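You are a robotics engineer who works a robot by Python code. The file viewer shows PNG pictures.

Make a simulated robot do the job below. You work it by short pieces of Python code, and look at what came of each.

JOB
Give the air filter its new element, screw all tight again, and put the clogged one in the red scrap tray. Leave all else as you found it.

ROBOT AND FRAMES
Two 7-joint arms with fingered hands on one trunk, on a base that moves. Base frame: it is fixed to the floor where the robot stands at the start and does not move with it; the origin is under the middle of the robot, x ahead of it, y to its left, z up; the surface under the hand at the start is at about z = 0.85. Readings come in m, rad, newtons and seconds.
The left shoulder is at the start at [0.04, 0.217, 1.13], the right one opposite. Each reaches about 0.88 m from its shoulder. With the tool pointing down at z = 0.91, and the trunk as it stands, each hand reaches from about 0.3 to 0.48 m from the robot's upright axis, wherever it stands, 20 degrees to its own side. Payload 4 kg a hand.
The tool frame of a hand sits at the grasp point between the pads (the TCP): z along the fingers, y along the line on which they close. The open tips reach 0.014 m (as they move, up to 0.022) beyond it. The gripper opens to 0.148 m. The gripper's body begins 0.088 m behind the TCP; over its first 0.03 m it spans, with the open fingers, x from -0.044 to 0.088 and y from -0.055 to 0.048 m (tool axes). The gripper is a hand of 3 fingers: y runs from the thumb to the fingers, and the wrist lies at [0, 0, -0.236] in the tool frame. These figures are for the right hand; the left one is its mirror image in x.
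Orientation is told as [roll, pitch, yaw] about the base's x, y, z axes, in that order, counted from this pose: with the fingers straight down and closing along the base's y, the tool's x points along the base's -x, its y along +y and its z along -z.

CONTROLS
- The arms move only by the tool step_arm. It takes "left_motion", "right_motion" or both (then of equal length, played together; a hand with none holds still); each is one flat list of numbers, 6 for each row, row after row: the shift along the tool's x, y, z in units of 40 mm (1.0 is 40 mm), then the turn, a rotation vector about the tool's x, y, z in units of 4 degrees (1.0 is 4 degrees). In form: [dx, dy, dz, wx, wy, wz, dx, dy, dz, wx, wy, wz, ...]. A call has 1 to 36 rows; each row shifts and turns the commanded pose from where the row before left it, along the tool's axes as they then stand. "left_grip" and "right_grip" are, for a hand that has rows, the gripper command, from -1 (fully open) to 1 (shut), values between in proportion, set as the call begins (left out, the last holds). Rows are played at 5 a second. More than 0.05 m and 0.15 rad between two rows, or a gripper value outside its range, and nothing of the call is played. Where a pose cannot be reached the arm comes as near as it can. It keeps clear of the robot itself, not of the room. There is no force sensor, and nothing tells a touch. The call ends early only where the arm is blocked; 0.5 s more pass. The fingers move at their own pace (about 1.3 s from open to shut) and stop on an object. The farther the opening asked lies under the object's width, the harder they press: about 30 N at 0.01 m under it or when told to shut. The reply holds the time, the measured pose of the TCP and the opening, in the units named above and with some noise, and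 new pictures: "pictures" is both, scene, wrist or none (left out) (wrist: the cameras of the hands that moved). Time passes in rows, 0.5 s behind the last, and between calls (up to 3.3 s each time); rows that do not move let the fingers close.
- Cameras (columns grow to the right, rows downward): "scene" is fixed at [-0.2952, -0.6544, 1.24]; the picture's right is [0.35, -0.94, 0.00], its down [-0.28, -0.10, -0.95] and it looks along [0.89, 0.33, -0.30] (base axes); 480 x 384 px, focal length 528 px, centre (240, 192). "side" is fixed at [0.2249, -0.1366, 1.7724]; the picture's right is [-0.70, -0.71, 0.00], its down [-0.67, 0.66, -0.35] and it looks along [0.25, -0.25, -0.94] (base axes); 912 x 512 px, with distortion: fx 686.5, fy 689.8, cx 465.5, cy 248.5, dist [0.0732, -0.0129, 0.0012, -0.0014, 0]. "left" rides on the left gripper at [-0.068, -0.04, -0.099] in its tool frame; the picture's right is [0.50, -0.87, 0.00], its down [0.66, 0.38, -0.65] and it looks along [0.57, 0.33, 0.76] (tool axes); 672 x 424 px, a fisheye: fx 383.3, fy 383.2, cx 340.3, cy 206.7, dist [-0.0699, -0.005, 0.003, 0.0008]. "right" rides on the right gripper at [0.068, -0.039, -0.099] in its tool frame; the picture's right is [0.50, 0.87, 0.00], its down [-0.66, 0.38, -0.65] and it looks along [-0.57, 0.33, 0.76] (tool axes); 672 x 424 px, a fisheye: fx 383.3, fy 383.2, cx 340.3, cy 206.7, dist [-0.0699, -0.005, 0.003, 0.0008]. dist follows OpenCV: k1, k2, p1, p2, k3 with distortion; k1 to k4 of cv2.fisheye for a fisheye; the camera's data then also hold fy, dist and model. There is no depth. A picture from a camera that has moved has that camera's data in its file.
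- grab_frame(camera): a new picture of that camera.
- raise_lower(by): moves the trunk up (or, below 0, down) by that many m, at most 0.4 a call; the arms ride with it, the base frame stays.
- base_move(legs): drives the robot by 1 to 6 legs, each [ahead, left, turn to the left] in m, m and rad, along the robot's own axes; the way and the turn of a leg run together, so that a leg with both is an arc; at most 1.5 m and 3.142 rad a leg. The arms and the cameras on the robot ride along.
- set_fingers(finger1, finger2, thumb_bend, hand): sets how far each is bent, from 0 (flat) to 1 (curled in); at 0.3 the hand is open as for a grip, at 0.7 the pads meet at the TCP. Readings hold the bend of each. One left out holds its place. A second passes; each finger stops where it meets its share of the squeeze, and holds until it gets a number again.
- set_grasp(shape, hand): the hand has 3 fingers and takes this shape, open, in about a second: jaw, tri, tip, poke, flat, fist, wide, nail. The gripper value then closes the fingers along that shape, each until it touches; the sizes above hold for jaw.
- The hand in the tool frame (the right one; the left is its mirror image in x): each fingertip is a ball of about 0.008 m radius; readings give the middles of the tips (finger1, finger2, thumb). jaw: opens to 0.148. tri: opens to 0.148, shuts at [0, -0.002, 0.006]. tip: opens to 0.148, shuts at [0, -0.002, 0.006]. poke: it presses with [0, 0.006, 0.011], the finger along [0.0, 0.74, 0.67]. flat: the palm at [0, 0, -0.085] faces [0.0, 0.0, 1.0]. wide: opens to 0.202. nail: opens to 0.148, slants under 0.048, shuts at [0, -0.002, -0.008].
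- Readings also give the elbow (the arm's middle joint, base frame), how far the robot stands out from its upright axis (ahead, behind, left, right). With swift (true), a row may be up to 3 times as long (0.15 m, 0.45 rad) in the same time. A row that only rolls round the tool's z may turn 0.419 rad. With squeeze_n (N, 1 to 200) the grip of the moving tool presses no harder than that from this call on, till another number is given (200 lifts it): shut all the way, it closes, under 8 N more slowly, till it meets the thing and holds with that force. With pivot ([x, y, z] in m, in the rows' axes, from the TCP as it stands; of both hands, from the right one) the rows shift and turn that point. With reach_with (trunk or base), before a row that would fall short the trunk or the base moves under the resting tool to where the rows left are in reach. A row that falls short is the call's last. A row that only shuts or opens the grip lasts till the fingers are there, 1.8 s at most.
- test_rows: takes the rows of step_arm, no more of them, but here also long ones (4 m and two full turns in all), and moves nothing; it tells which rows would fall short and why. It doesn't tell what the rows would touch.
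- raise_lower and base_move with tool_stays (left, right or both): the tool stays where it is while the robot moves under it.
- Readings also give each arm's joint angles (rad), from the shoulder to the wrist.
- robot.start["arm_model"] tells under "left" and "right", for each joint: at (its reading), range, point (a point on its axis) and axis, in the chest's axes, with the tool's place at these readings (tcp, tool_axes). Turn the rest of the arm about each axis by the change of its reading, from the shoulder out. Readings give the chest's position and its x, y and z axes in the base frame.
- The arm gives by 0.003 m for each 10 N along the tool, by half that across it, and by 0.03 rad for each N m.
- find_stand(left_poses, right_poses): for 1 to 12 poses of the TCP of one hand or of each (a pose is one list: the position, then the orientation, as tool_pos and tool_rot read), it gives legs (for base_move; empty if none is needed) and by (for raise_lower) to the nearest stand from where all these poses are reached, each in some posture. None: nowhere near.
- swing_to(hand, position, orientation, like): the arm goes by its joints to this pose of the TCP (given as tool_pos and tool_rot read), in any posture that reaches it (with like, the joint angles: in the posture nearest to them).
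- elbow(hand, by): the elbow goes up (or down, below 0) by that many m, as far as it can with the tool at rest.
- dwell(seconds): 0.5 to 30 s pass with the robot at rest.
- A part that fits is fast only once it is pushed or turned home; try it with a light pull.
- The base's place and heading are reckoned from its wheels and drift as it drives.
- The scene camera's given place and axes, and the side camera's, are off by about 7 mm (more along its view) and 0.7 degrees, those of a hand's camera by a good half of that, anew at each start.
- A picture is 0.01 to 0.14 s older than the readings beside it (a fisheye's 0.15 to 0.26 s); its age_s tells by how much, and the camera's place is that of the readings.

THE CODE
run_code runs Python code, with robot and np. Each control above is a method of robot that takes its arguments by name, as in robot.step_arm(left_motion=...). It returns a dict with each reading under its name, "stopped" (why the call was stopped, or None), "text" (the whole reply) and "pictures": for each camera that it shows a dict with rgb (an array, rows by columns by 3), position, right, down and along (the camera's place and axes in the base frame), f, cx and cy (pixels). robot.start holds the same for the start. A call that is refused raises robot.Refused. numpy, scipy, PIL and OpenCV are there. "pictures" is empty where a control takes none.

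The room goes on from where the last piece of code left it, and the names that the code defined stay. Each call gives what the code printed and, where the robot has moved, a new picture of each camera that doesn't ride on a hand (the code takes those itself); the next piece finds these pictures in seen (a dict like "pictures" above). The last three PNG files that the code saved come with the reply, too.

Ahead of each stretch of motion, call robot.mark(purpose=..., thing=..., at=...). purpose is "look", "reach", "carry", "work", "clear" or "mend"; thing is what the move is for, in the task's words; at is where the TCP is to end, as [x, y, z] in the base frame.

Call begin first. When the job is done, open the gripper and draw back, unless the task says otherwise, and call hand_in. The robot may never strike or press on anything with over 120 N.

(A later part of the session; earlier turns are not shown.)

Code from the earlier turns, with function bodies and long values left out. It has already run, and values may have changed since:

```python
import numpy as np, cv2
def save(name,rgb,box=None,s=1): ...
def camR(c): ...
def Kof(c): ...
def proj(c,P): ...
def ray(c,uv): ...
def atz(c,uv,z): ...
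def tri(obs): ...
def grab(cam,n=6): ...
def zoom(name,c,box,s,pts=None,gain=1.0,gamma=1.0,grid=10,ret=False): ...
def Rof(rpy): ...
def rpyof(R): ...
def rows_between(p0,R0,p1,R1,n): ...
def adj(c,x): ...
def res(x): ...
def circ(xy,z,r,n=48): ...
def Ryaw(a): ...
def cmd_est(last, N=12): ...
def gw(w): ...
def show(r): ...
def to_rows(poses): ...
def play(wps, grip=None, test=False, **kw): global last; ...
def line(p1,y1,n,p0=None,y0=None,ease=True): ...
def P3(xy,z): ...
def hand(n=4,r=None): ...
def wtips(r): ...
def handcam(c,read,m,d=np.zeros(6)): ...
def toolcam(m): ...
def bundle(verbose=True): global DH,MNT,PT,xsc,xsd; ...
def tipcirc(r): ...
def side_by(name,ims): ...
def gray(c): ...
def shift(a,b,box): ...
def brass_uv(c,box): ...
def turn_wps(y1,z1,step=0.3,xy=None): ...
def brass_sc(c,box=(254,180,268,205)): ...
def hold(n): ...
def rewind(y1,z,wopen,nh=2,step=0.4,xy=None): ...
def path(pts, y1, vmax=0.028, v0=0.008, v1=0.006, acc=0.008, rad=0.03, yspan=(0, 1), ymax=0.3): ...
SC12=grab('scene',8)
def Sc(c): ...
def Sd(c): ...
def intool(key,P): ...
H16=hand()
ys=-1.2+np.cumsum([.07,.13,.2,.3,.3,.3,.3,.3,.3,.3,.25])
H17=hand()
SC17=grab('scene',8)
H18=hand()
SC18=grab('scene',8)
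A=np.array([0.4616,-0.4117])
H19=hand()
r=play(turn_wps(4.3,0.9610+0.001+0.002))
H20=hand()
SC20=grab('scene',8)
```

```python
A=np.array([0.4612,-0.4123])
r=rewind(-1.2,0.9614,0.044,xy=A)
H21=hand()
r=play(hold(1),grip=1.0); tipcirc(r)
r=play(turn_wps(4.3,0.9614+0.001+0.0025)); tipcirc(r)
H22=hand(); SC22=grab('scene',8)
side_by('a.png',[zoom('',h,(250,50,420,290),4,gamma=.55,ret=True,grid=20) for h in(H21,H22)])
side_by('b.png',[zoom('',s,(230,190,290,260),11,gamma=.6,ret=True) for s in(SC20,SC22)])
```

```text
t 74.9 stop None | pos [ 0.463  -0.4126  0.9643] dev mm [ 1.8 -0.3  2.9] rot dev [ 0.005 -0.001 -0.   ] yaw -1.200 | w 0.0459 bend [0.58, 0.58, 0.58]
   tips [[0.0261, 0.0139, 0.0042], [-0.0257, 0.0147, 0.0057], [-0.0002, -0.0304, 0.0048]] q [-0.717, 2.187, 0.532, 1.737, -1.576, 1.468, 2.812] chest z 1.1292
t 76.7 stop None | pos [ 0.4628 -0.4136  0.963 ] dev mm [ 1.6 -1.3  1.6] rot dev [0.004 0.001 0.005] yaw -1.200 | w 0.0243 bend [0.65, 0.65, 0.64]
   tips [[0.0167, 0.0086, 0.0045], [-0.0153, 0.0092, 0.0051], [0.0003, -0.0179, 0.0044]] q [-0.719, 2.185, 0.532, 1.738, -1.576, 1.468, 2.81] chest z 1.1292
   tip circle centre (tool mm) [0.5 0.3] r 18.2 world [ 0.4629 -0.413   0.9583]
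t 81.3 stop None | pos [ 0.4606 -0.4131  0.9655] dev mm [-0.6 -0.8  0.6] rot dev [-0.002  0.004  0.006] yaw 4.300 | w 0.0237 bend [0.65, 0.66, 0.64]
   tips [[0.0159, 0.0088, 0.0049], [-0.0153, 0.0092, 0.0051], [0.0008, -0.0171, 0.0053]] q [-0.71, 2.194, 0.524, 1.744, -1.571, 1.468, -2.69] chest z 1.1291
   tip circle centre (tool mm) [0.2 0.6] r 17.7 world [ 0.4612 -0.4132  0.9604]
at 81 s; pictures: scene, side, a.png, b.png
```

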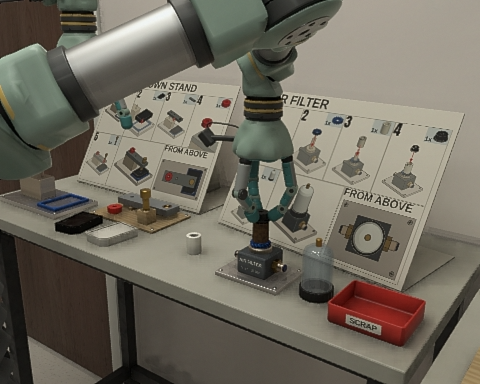

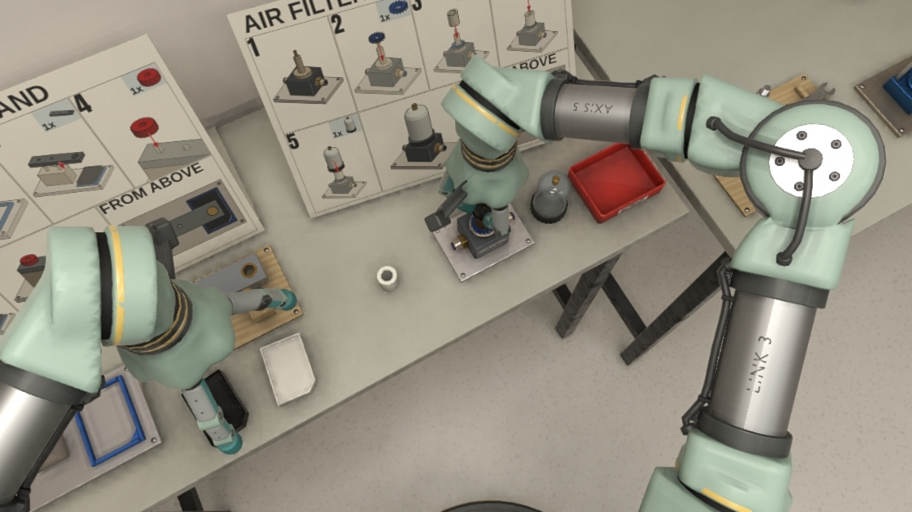

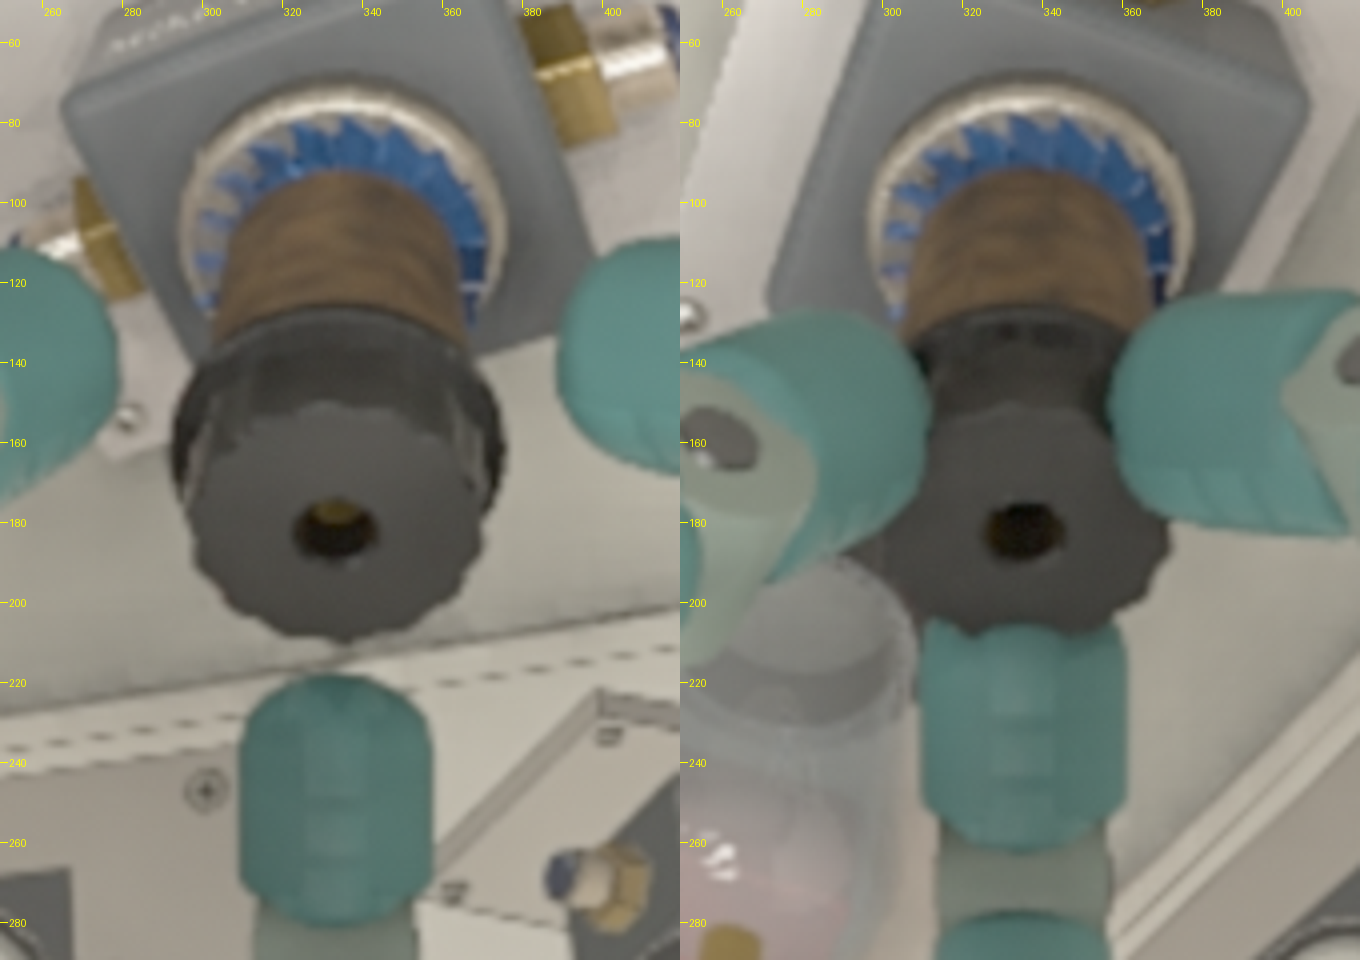

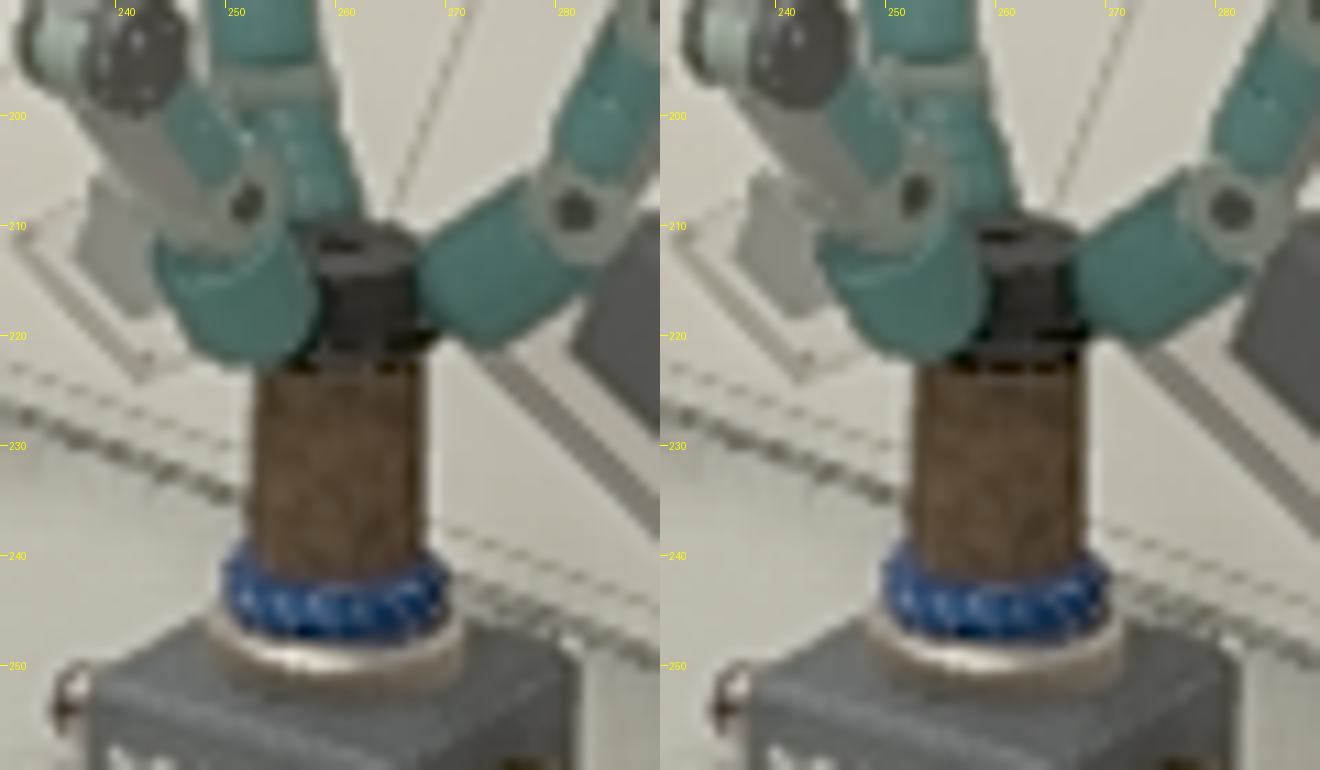

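```python
A=np.array([0.4613,-0.4121])
r=rewind(-1.2,0.9614,0.044,xy=A)
H23=hand()
r=play(hold(1),grip=1.0); tipcirc(r)
r=play(turn_wps(1.55,0.9614+0.0005+0.002)+[(P3(A,0.9665),1.55)]); tipcirc(r)
H24=hand(); SC24=grab('scene',8)
side_by('a.png',[zoom('',h,(250,50,420,290),4,gamma=.55,ret=True,grid=20) for h in(H23,H24)])
side_by('b.png',[zoom('',s,(230,190,290,260),11,gamma=.6,ret=True) for s in(SC22,SC24)])
```

```text
t 85.2 stop None | pos [ 0.4604 -0.4129  0.9651] dev mm [-0.9 -0.8  3.7] rot dev [0.004 0.001 0.005] yaw -1.200 | w 0.045 bend [0.58, 0.58, 0.58]
   tips [[0.0261, 0.0158, 0.0065], [-0.0259, 0.0152, 0.0056], [-0.0003, -0.0299, 0.0057]] q [-0.721, 2.18, 0.546, 1.744, -1.59, 1.482, 2.81] chest z 1.1292
t 86.9 stop None | pos [ 0.4618 -0.4109  0.9635] dev mm [0.5 1.2 2.1] rot dev [ 0.002 -0.     0.005] yaw -1.200 | w 0.0234 bend [0.65, 0.65, 0.64]
   tips [[0.016, 0.0078, 0.0053], [-0.0156, 0.0087, 0.0045], [0.0003, -0.0159, 0.0052]] q [-0.723, 2.18, 0.546, 1.744, -1.59, 1.478, 2.813] chest z 1.1283
   tip circle centre (tool mm) [0.  1.3] r 17.2 world [ 0.4631 -0.4104  0.9585]
t 89.6 stop None | pos [ 0.4632 -0.4138  0.9637] dev mm [ 1.9 -1.7 -2.8] rot dev [ 0.003 -0.     0.001] yaw 1.550 | w 0.0234 bend [0.65, 0.64, 0.64]
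   tips [[0.016, 0.0078, 0.0053], [-0.0175, 0.0088, 0.0054], [0.0003, -0.0159, 0.0052]] q [-0.714, 2.185, 0.541, 1.738, -1.581, 1.48, 0.061] chest z 1.127
   tip circle centre (tool mm) [-0.9  2. ] r 17.9 world [ 0.4612 -0.4128  0.9584]
at 90 s; pictures: scene, side, a.png, b.png
```

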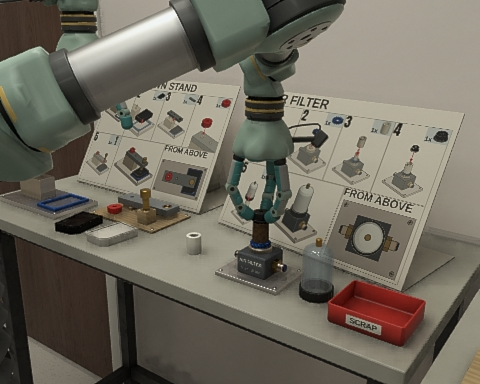

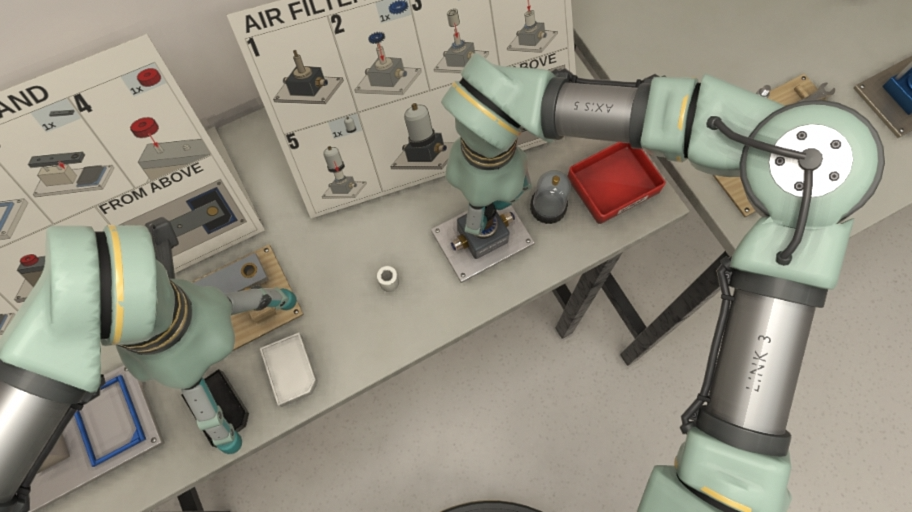

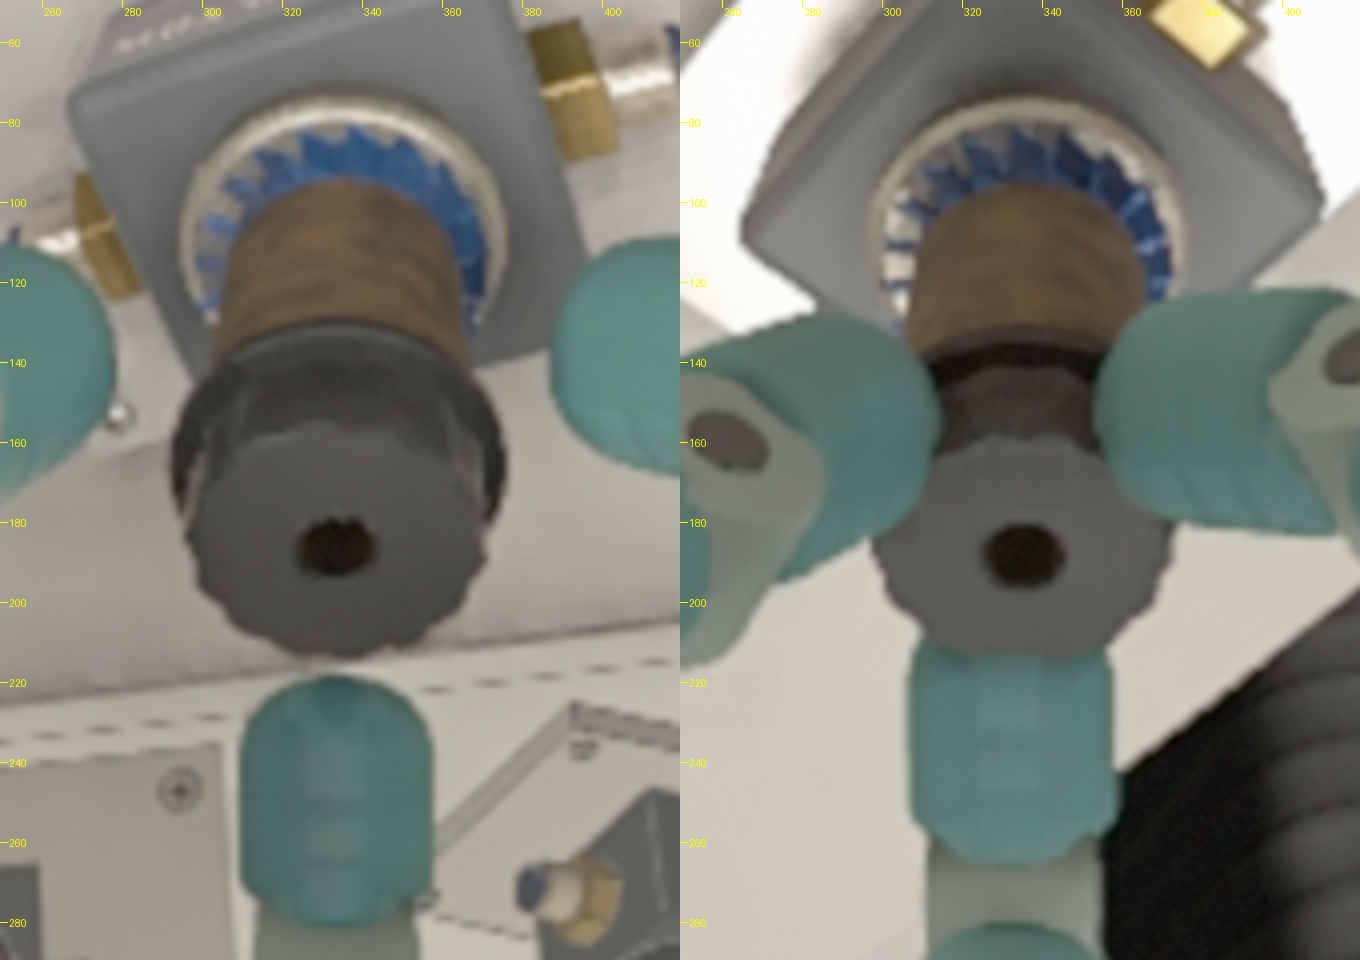

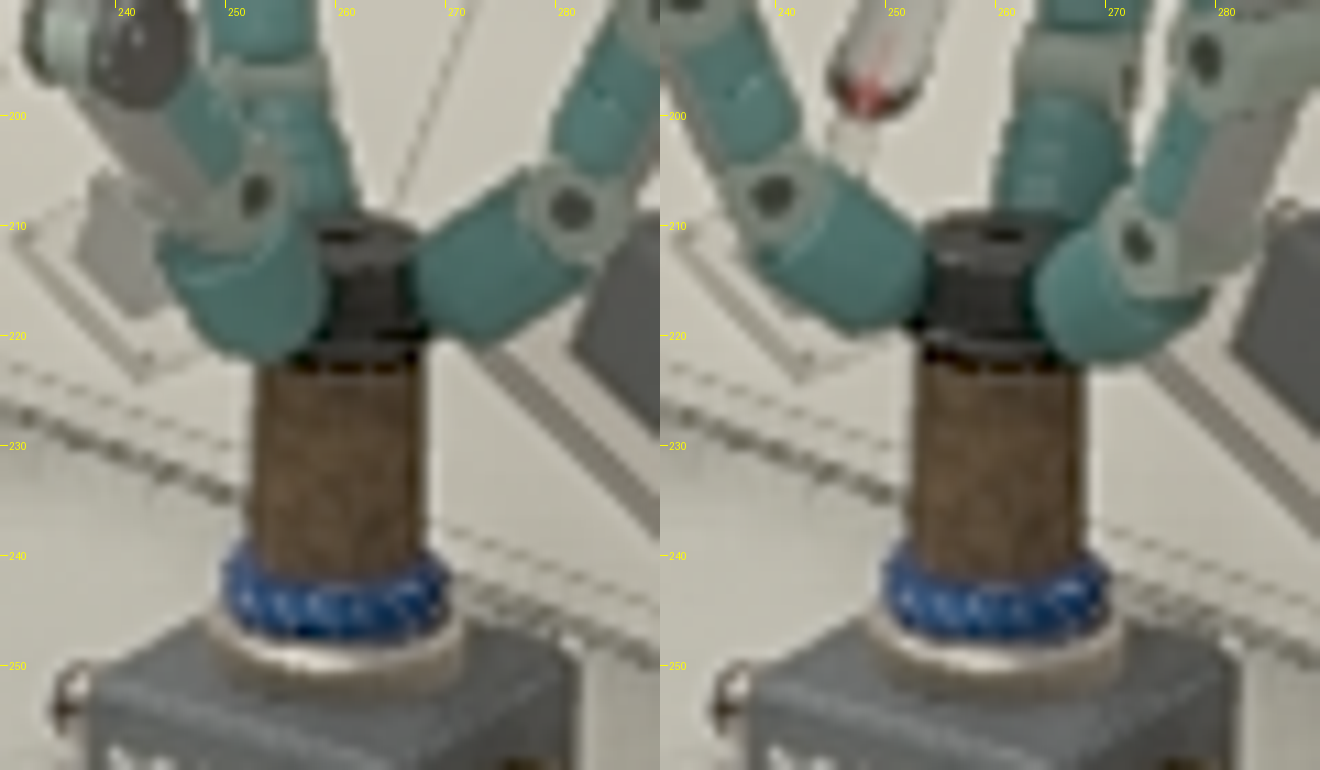

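```python
r=play(turn_wps(4.3,0.9660)); tipcirc(r)
H25=hand(); SC25=grab('scene',8)
side_by('a.png',[zoom('',h,(250,50,420,290),4,gamma=.55,ret=True,grid=20) for h in(H24,H25)])
side_by('b.png',[zoom('',s,(230,190,290,260),11,gamma=.6,ret=True) for s in(SC22,SC25)])
```

```text
t 92.3 stop None | pos [ 0.4602 -0.4104  0.9644] dev mm [-1.1  1.7 -1.6] rot dev [-0.002 -0.002  0.007] yaw 4.300 | w 0.0229 bend [0.65, 0.64, 0.65]
   tips [[0.0145, 0.009, 0.0049], [-0.0171, 0.0097, 0.0063], [0.0003, -0.0159, 0.0052]] q [-0.705, 2.19, 0.525, 1.752, -1.574, 1.466, -2.683] chest z 1.1284
   tip circle centre (tool mm) [-1.5  1.6] r 17.6 world [ 0.4611 -0.4124  0.9589]
at 92 s; pictures: scene, side, a.png, b.png
```

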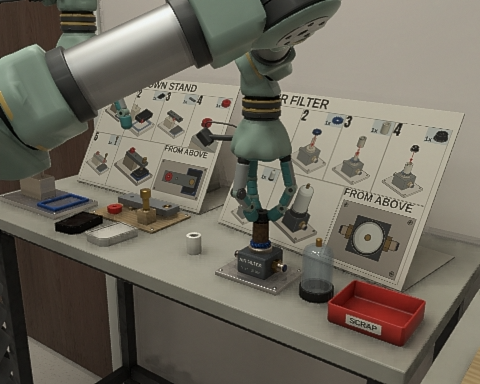

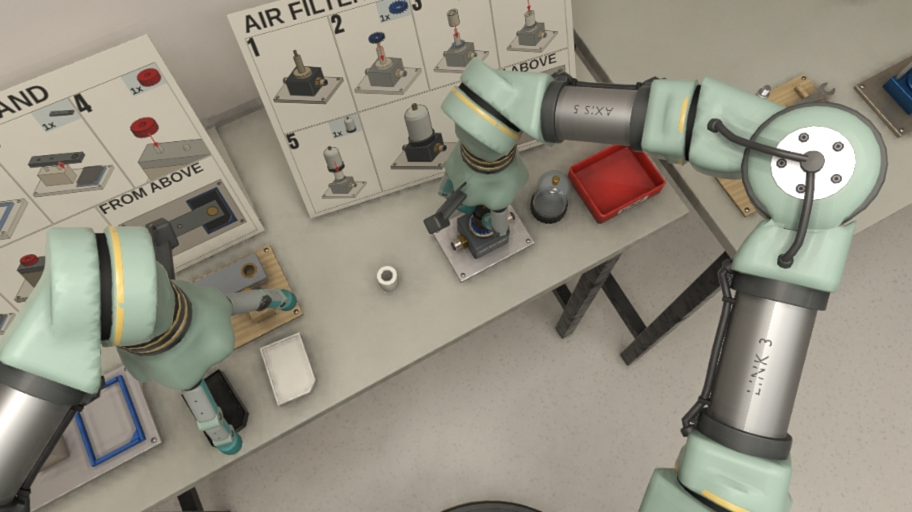

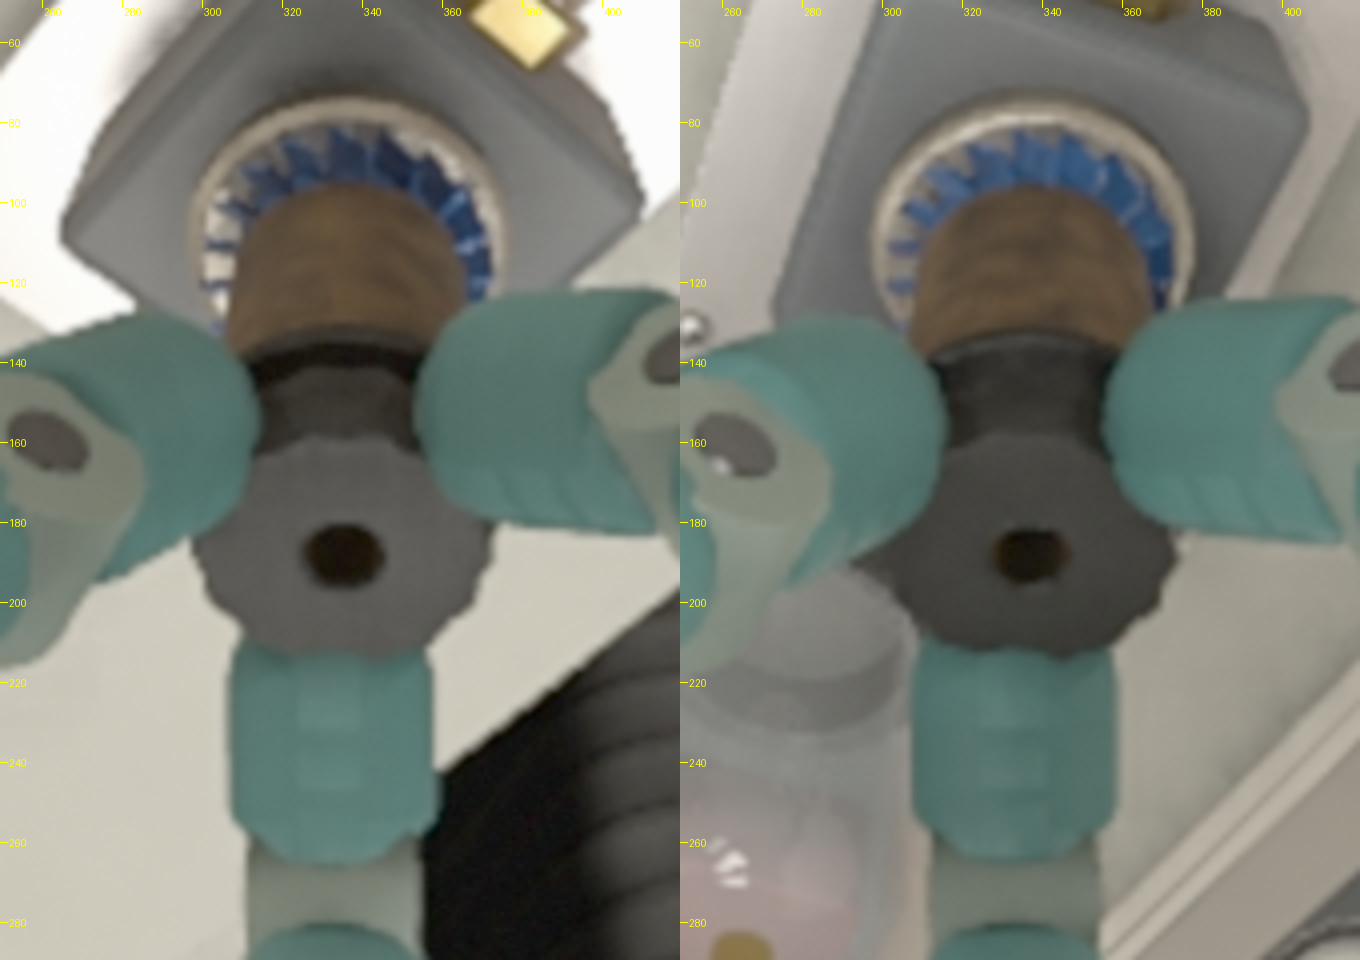

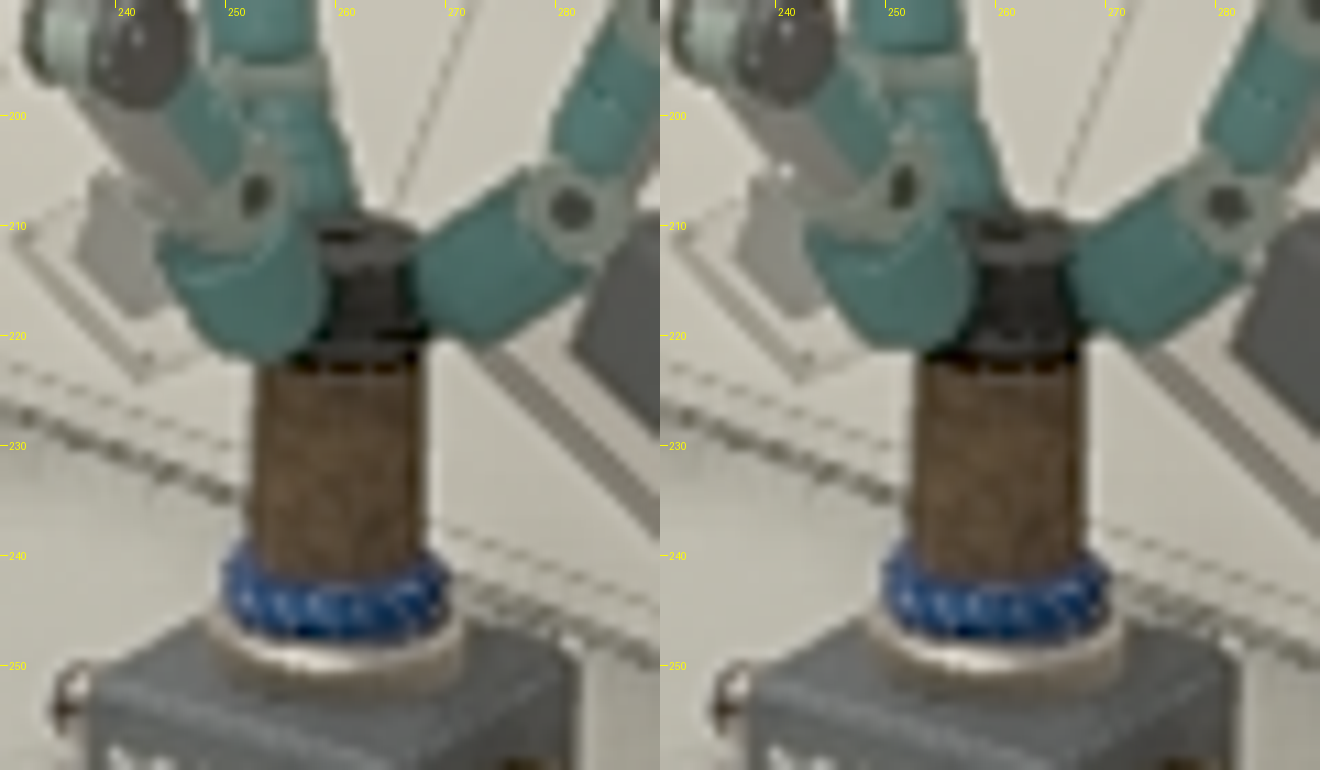

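```python
r=rewind(-1.2,0.9625,0.044,xy=A)
H26=hand()
r=play(hold(1),grip=1.0); tipcirc(r)
r=play(turn_wps(4.3,0.9625+0.001+0.004)); tipcirc(r)
H27=hand(); SC27=grab('scene',8)
side_by('a.png',[zoom('',h,(250,50,420,290),4,gamma=.55,ret=True,grid=20) for h in(H26,H27)])
side_by('b.png',[zoom('',s,(230,190,290,260),11,gamma=.6,ret=True) for s in(SC25,SC27)])
```

```text
t 96.2 stop None | pos [ 0.4616 -0.4128  0.9643] dev mm [ 0.3 -0.7  1.8] rot dev [ 0.004 -0.001  0.003] yaw -1.200 | w 0.0461 bend [0.58, 0.58, 0.57]
   tips [[0.0263, 0.0145, 0.0061], [-0.0262, 0.0146, 0.0066], [-0.0001, -0.0305, 0.0051]] q [-0.726, 2.175, 0.555, 1.744, -1.595, 1.485, 2.815] chest z 1.1302
t 97.8 stop None | pos [ 0.4632 -0.4116  0.9631] dev mm [1.9 0.5 0.6] rot dev [ 0.002 -0.001  0.007] yaw -1.200 | w 0.0245 bend [0.65, 0.65, 0.63]
   tips [[0.0158, 0.01, 0.0046], [-0.0154, 0.0088, 0.0053], [-0.0001, -0.0176, 0.0049]] q [-0.728, 2.176, 0.555, 1.742, -1.595, 1.484, 2.812] chest z 1.1302
   tip circle centre (tool mm) [0.5 0.4] r 18.0 world [ 0.4634 -0.4109  0.9582]
t 102.4 stop None | pos [ 0.4621 -0.4108  0.9692] dev mm [0.8 1.3 1.7] rot dev [0.005 0.003 0.012] yaw 4.300 | w 0.0247 bend [0.65, 0.65, 0.63]
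   tips [[0.0146, 0.0088, 0.0045], [-0.0154, 0.0088, 0.0053], [-0.0002, -0.018, 0.0033]] q [-0.707, 2.187, 0.536, 1.737, -1.574, 1.485, -2.709] chest z 1.1294
   tip circle centre (tool mm) [-0.4 -0.4] r 17.6 world [ 0.4616 -0.411   0.9648]
at 102 s; pictures: scene, side, a.png, b.png
```

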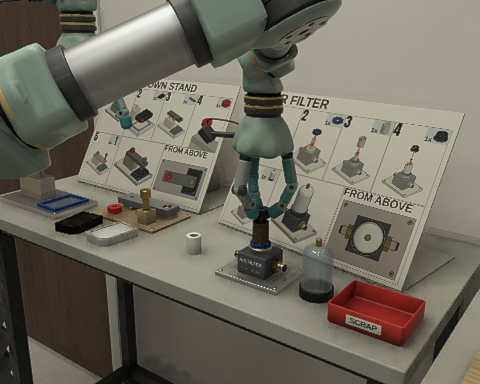

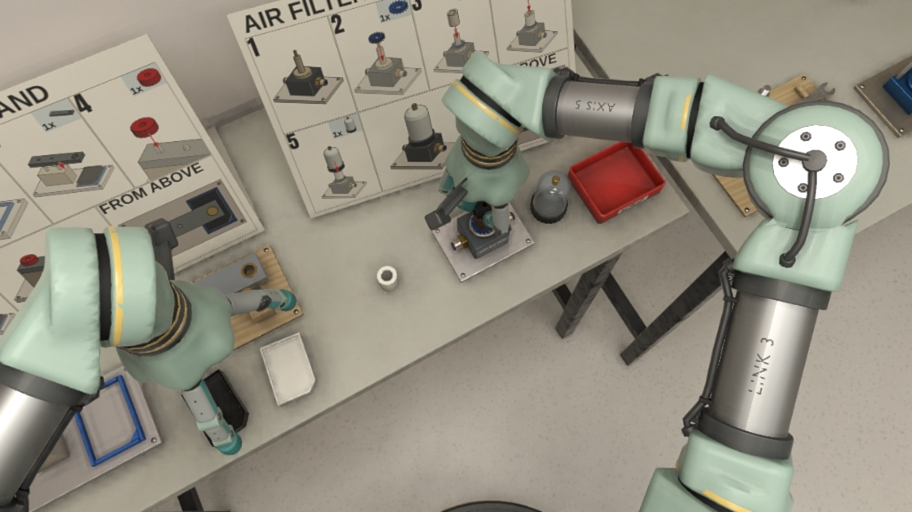

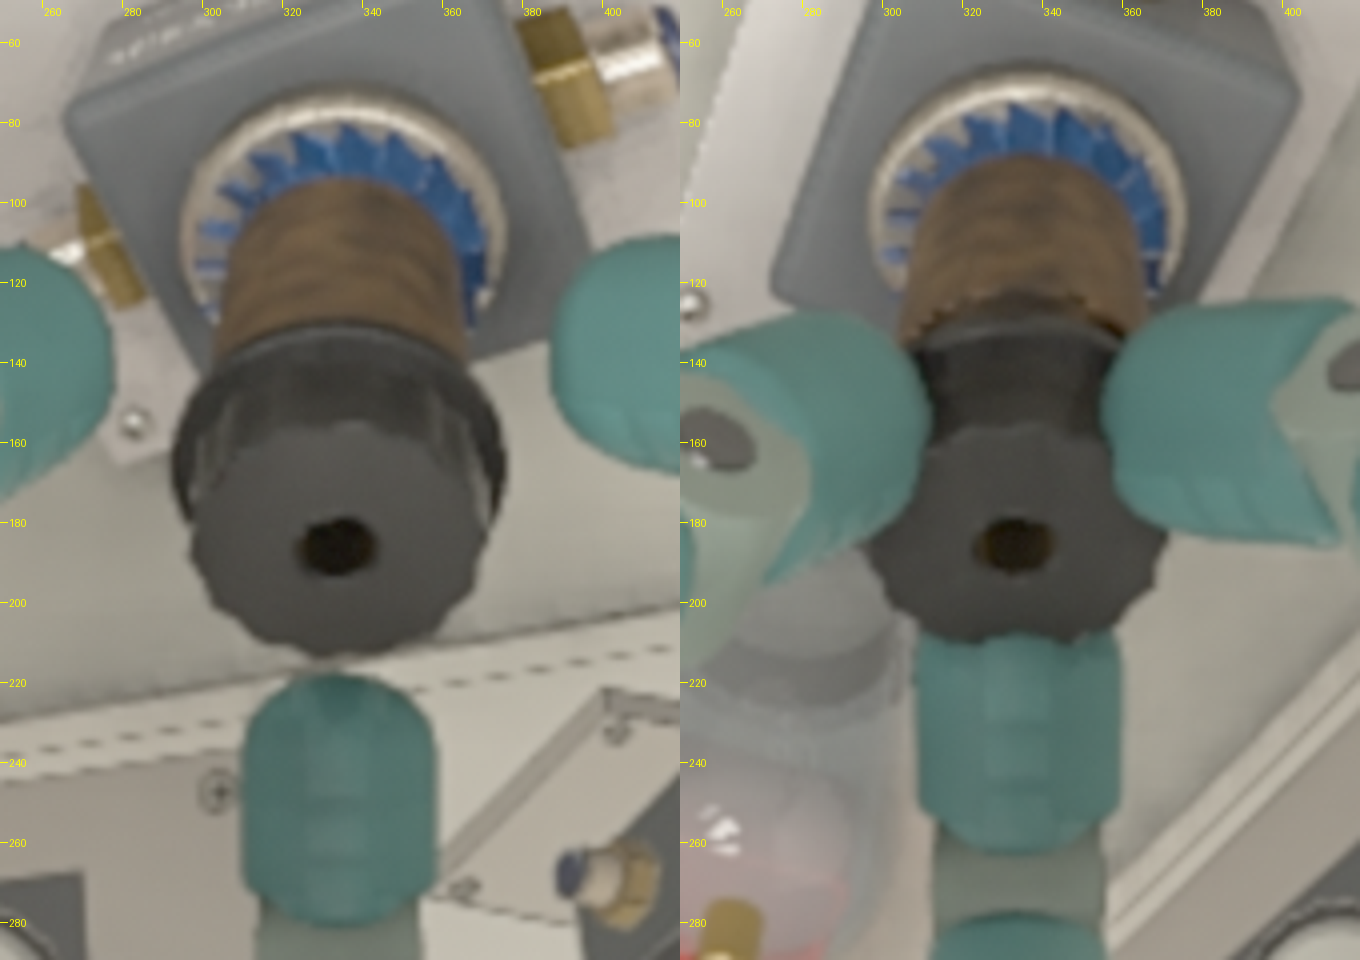

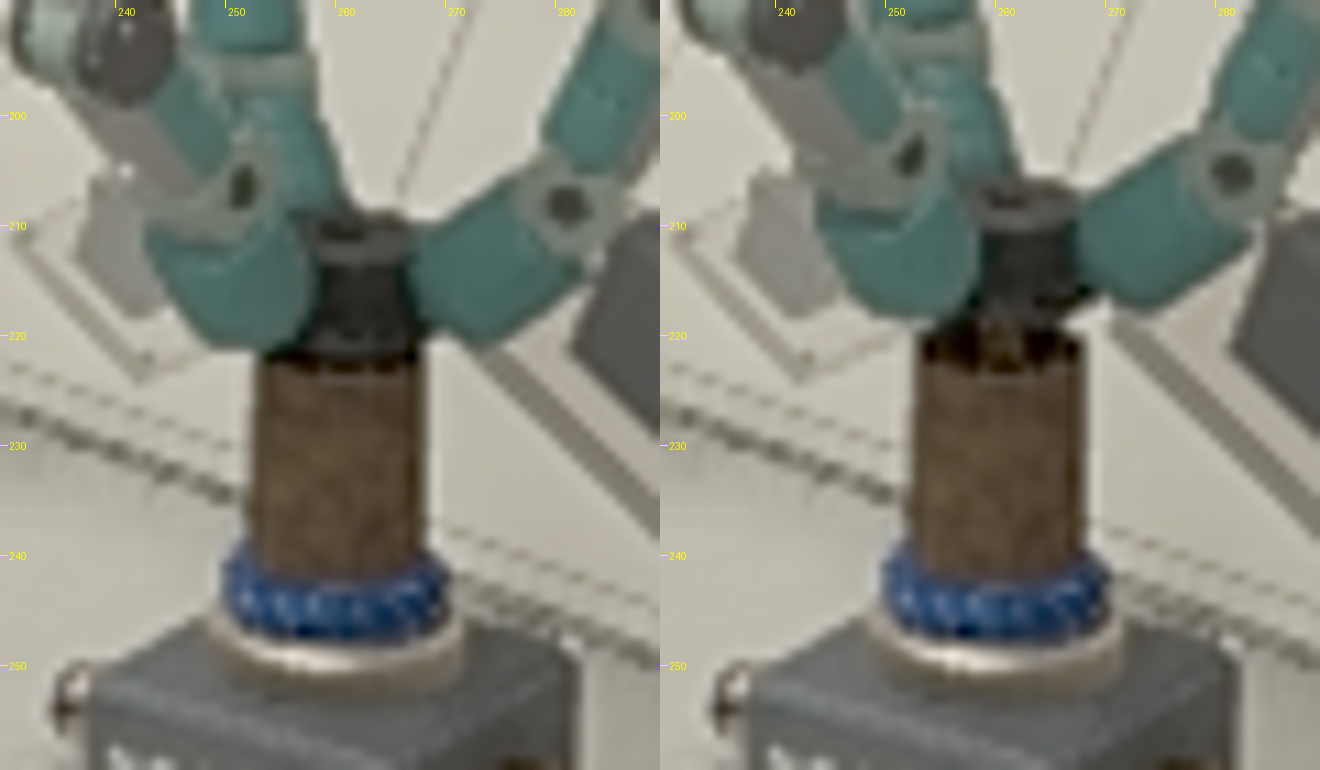

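```python
NW=np.array([0.440,-0.286])
wp=path([P3(A,1.0),P3(NW,0.985),P3(NW,0.874)],2.81,rad=[0.015,0.05],yspan=(0.05,0.9),acc=0.006,v0=0.006,ymax=0.14)
wp+=[(P3(NW,0.8705),2.81),(P3(NW,0.8685),2.81)]
print(np.array([np.r_[p,y] for p,y in wp]).round(3)); print(play(wp,test=True))
robot.mark(purpose='carry',thing='black nut',at=[NW[0],NW[1],0.867])
r=play(wp)
H28=hand(); SC28=grab('scene',8); SD28=grab('side',6)
zoom('a.png',H28,(0,0,672,424),2,grid=20,gamma=.7)
zoom('b.png',SC28,(170,190,300,300),9,gamma=.6,pts=proj(Sc(SC28),circ((0.441,-0.286),0.851,.0155)))
```

```text
[[ 0.461 -0.412  0.976  4.3  ]
 [ 0.461 -0.411  0.991  4.255]
 [ 0.458 -0.394  0.998  4.143]
 [ 0.455 -0.374  0.996  4.004]
 [ 0.452 -0.357  0.993  3.866]
 [ 0.449 -0.341  0.992  3.727]
 [ 0.447 -0.325  0.989  3.588]
 [ 0.444 -0.311  0.984  3.449]
 [ 0.442 -0.298  0.974  3.311]
 [ 0.441 -0.29   0.959  3.172]
 [ 0.44  -0.286  0.941  3.033]
 [ 0.44  -0.286  0.918  2.896]
 [ 0.44  -0.286  0.898  2.81 ]
 [ 0.44  -0.286  0.883  2.81 ]
 [ 0.44  -0.286  0.874  2.81 ]
 [ 0.44  -0.286  0.87   2.81 ]
 [ 0.44  -0.286  0.868  2.81 ]]
every row is in reach
right fingertips at the last pose, as now bent (base frame): [[0.451, -0.299, 0.866], [0.423, -0.289, 0.866], [0.446, -0.269, 0.867]]
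t 106.3 stop None | pos [ 0.4389 -0.2841  0.8713] dev mm [-1.1  1.9  2.8] rot dev [ 0.003 -0.001  0.007] yaw 2.810 | w 0.0241 bend [0.66, 0.65, 0.63]
   tips [[0.0146, 0.0088, 0.0045], [-0.016, 0.0071, 0.0048], [-0.0002, -0.0172, 0.0053]] q [-0.988, 2.358, 0.646, 2.014, -1.682, 1.143, -0.578] chest z 1.1304
at 106 s; pictures: scene, side, a.png, b.png
```

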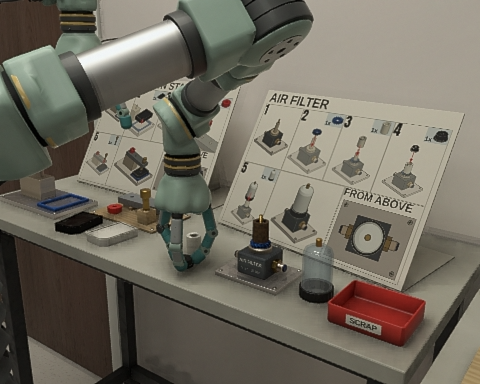

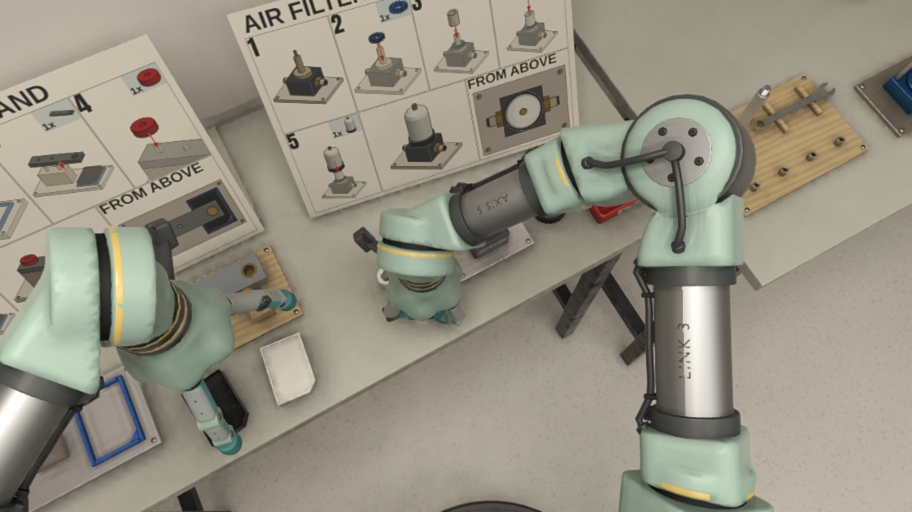

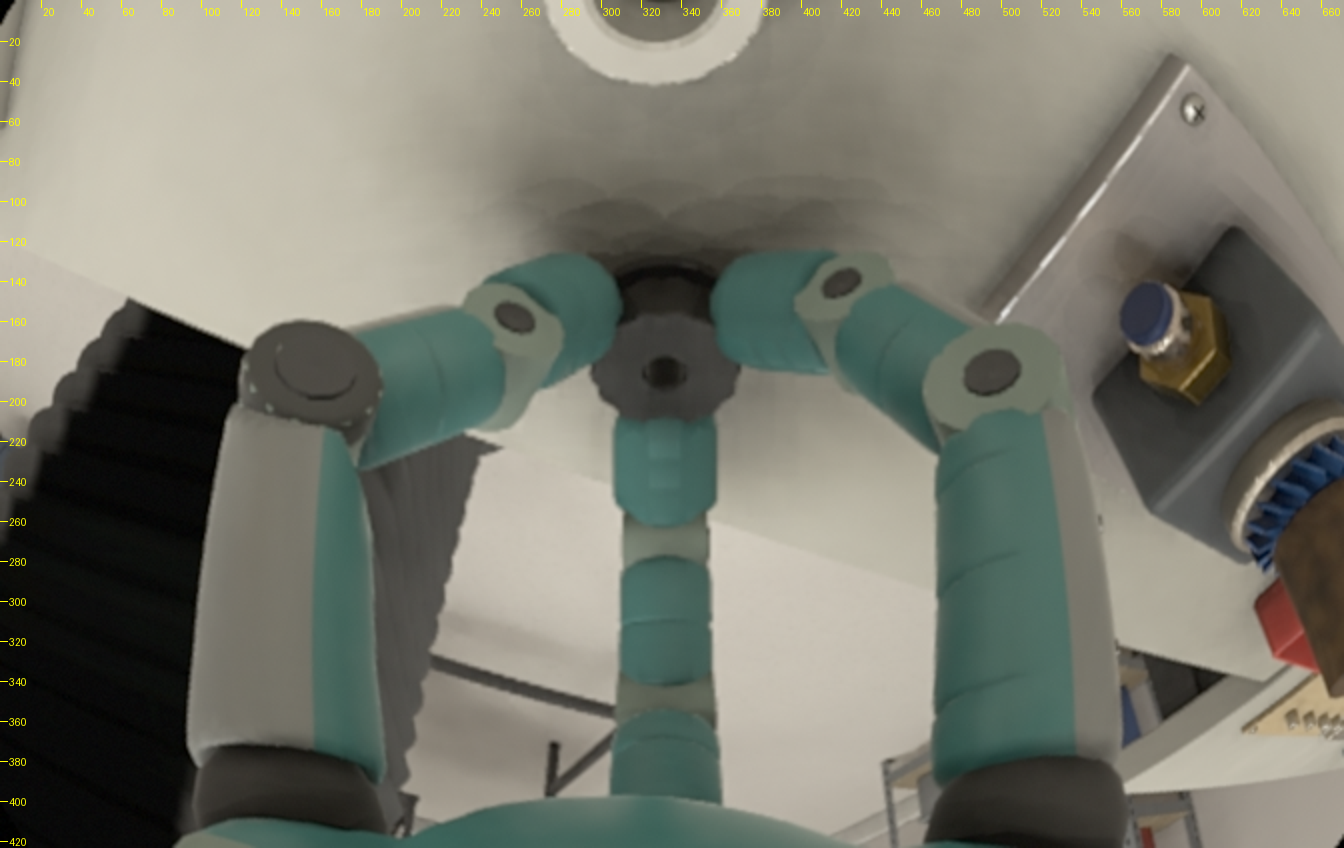

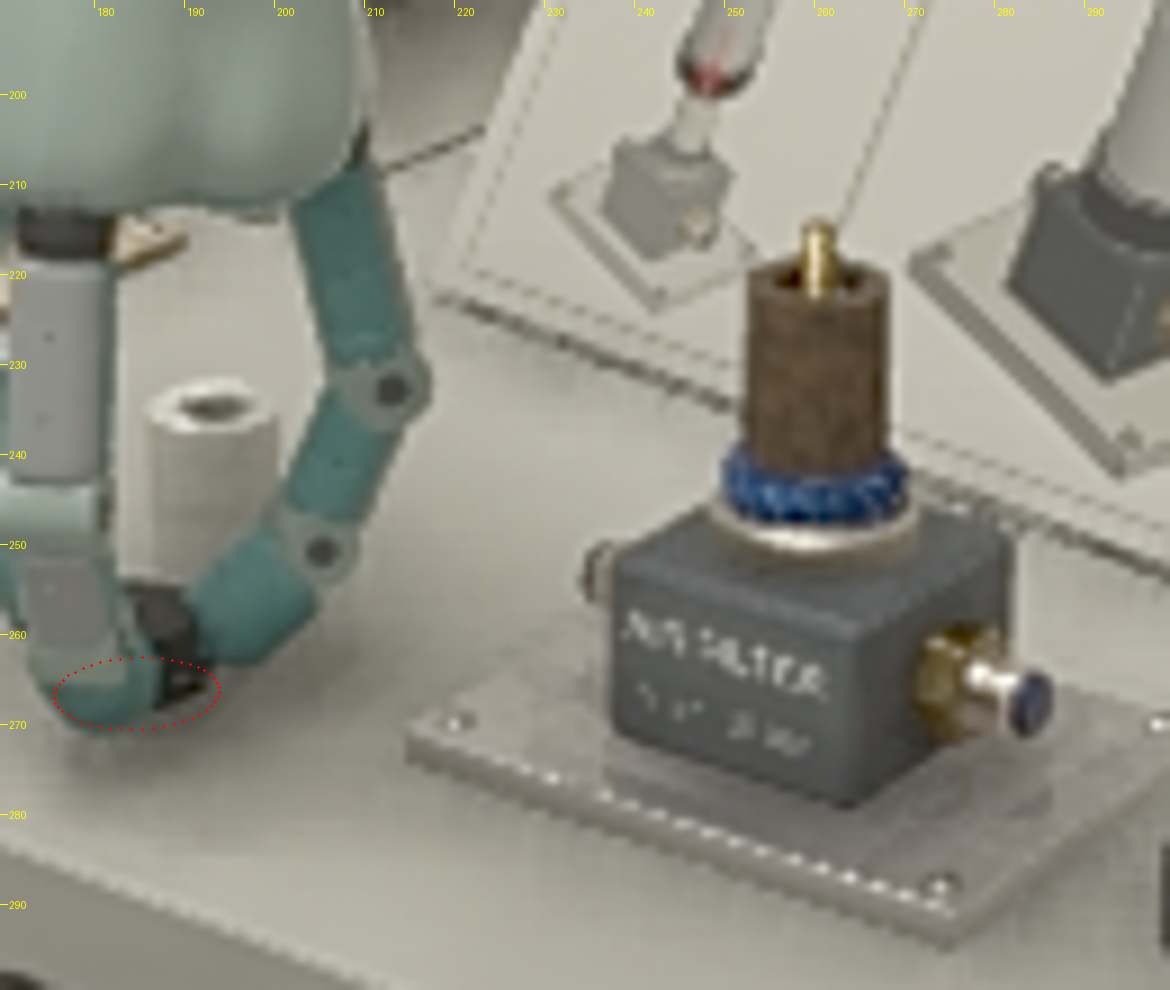

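```python
r=play([(P3(NW,0.8660),2.81),(P3(NW,0.8643),2.81)])
H29=hand()
robot.mark(purpose='clear',thing='black nut',at=[NW[0],NW[1],0.90])
r=play(hold(2),grip=gw(0.046))
H30=hand(); SC30=grab('scene',8)
side_by('a.png',[zoom('',h,(250,50,420,290),4,gamma=.55,ret=True,grid=20) for h in(H29,H30)])
zoom('b.png',SC30,(150,210,240,290),10,gamma=.6,pts=proj(Sc(SC30),circ((0.440,-0.285),0.851,.0155)))
```

```text
t 107.1 stop None | pos [ 0.44   -0.2852  0.8674] dev mm [0.  0.8 3.1] rot dev [ 0.003 -0.001  0.007] yaw 2.810 | w 0.0241 bend [0.66, 0.65, 0.63]
   tips [[0.0146, 0.0088, 0.0045], [-0.016, 0.0071, 0.0048], [-0.0002, -0.0172, 0.0053]] q [-0.997, 2.358, 0.644, 2.014, -1.689, 1.133, -0.572] chest z 1.1304
t 108.4 stop None | pos [ 0.4399 -0.2852  0.8674] dev mm [-0.1  0.8  3.1] rot dev [ 0.003 -0.001  0.007] yaw 2.810 | w 0.0445 bend [0.58, 0.57, 0.58]
   tips [[0.0268, 0.0157, 0.006], [-0.0263, 0.016, 0.0059], [-0.0006, -0.0295, 0.007]] q [-0.997, 2.358, 0.644, 2.014, -1.689, 1.134, -0.571] chest z 1.1304
at 108 s; pictures: scene, side, a.png, b.png
```

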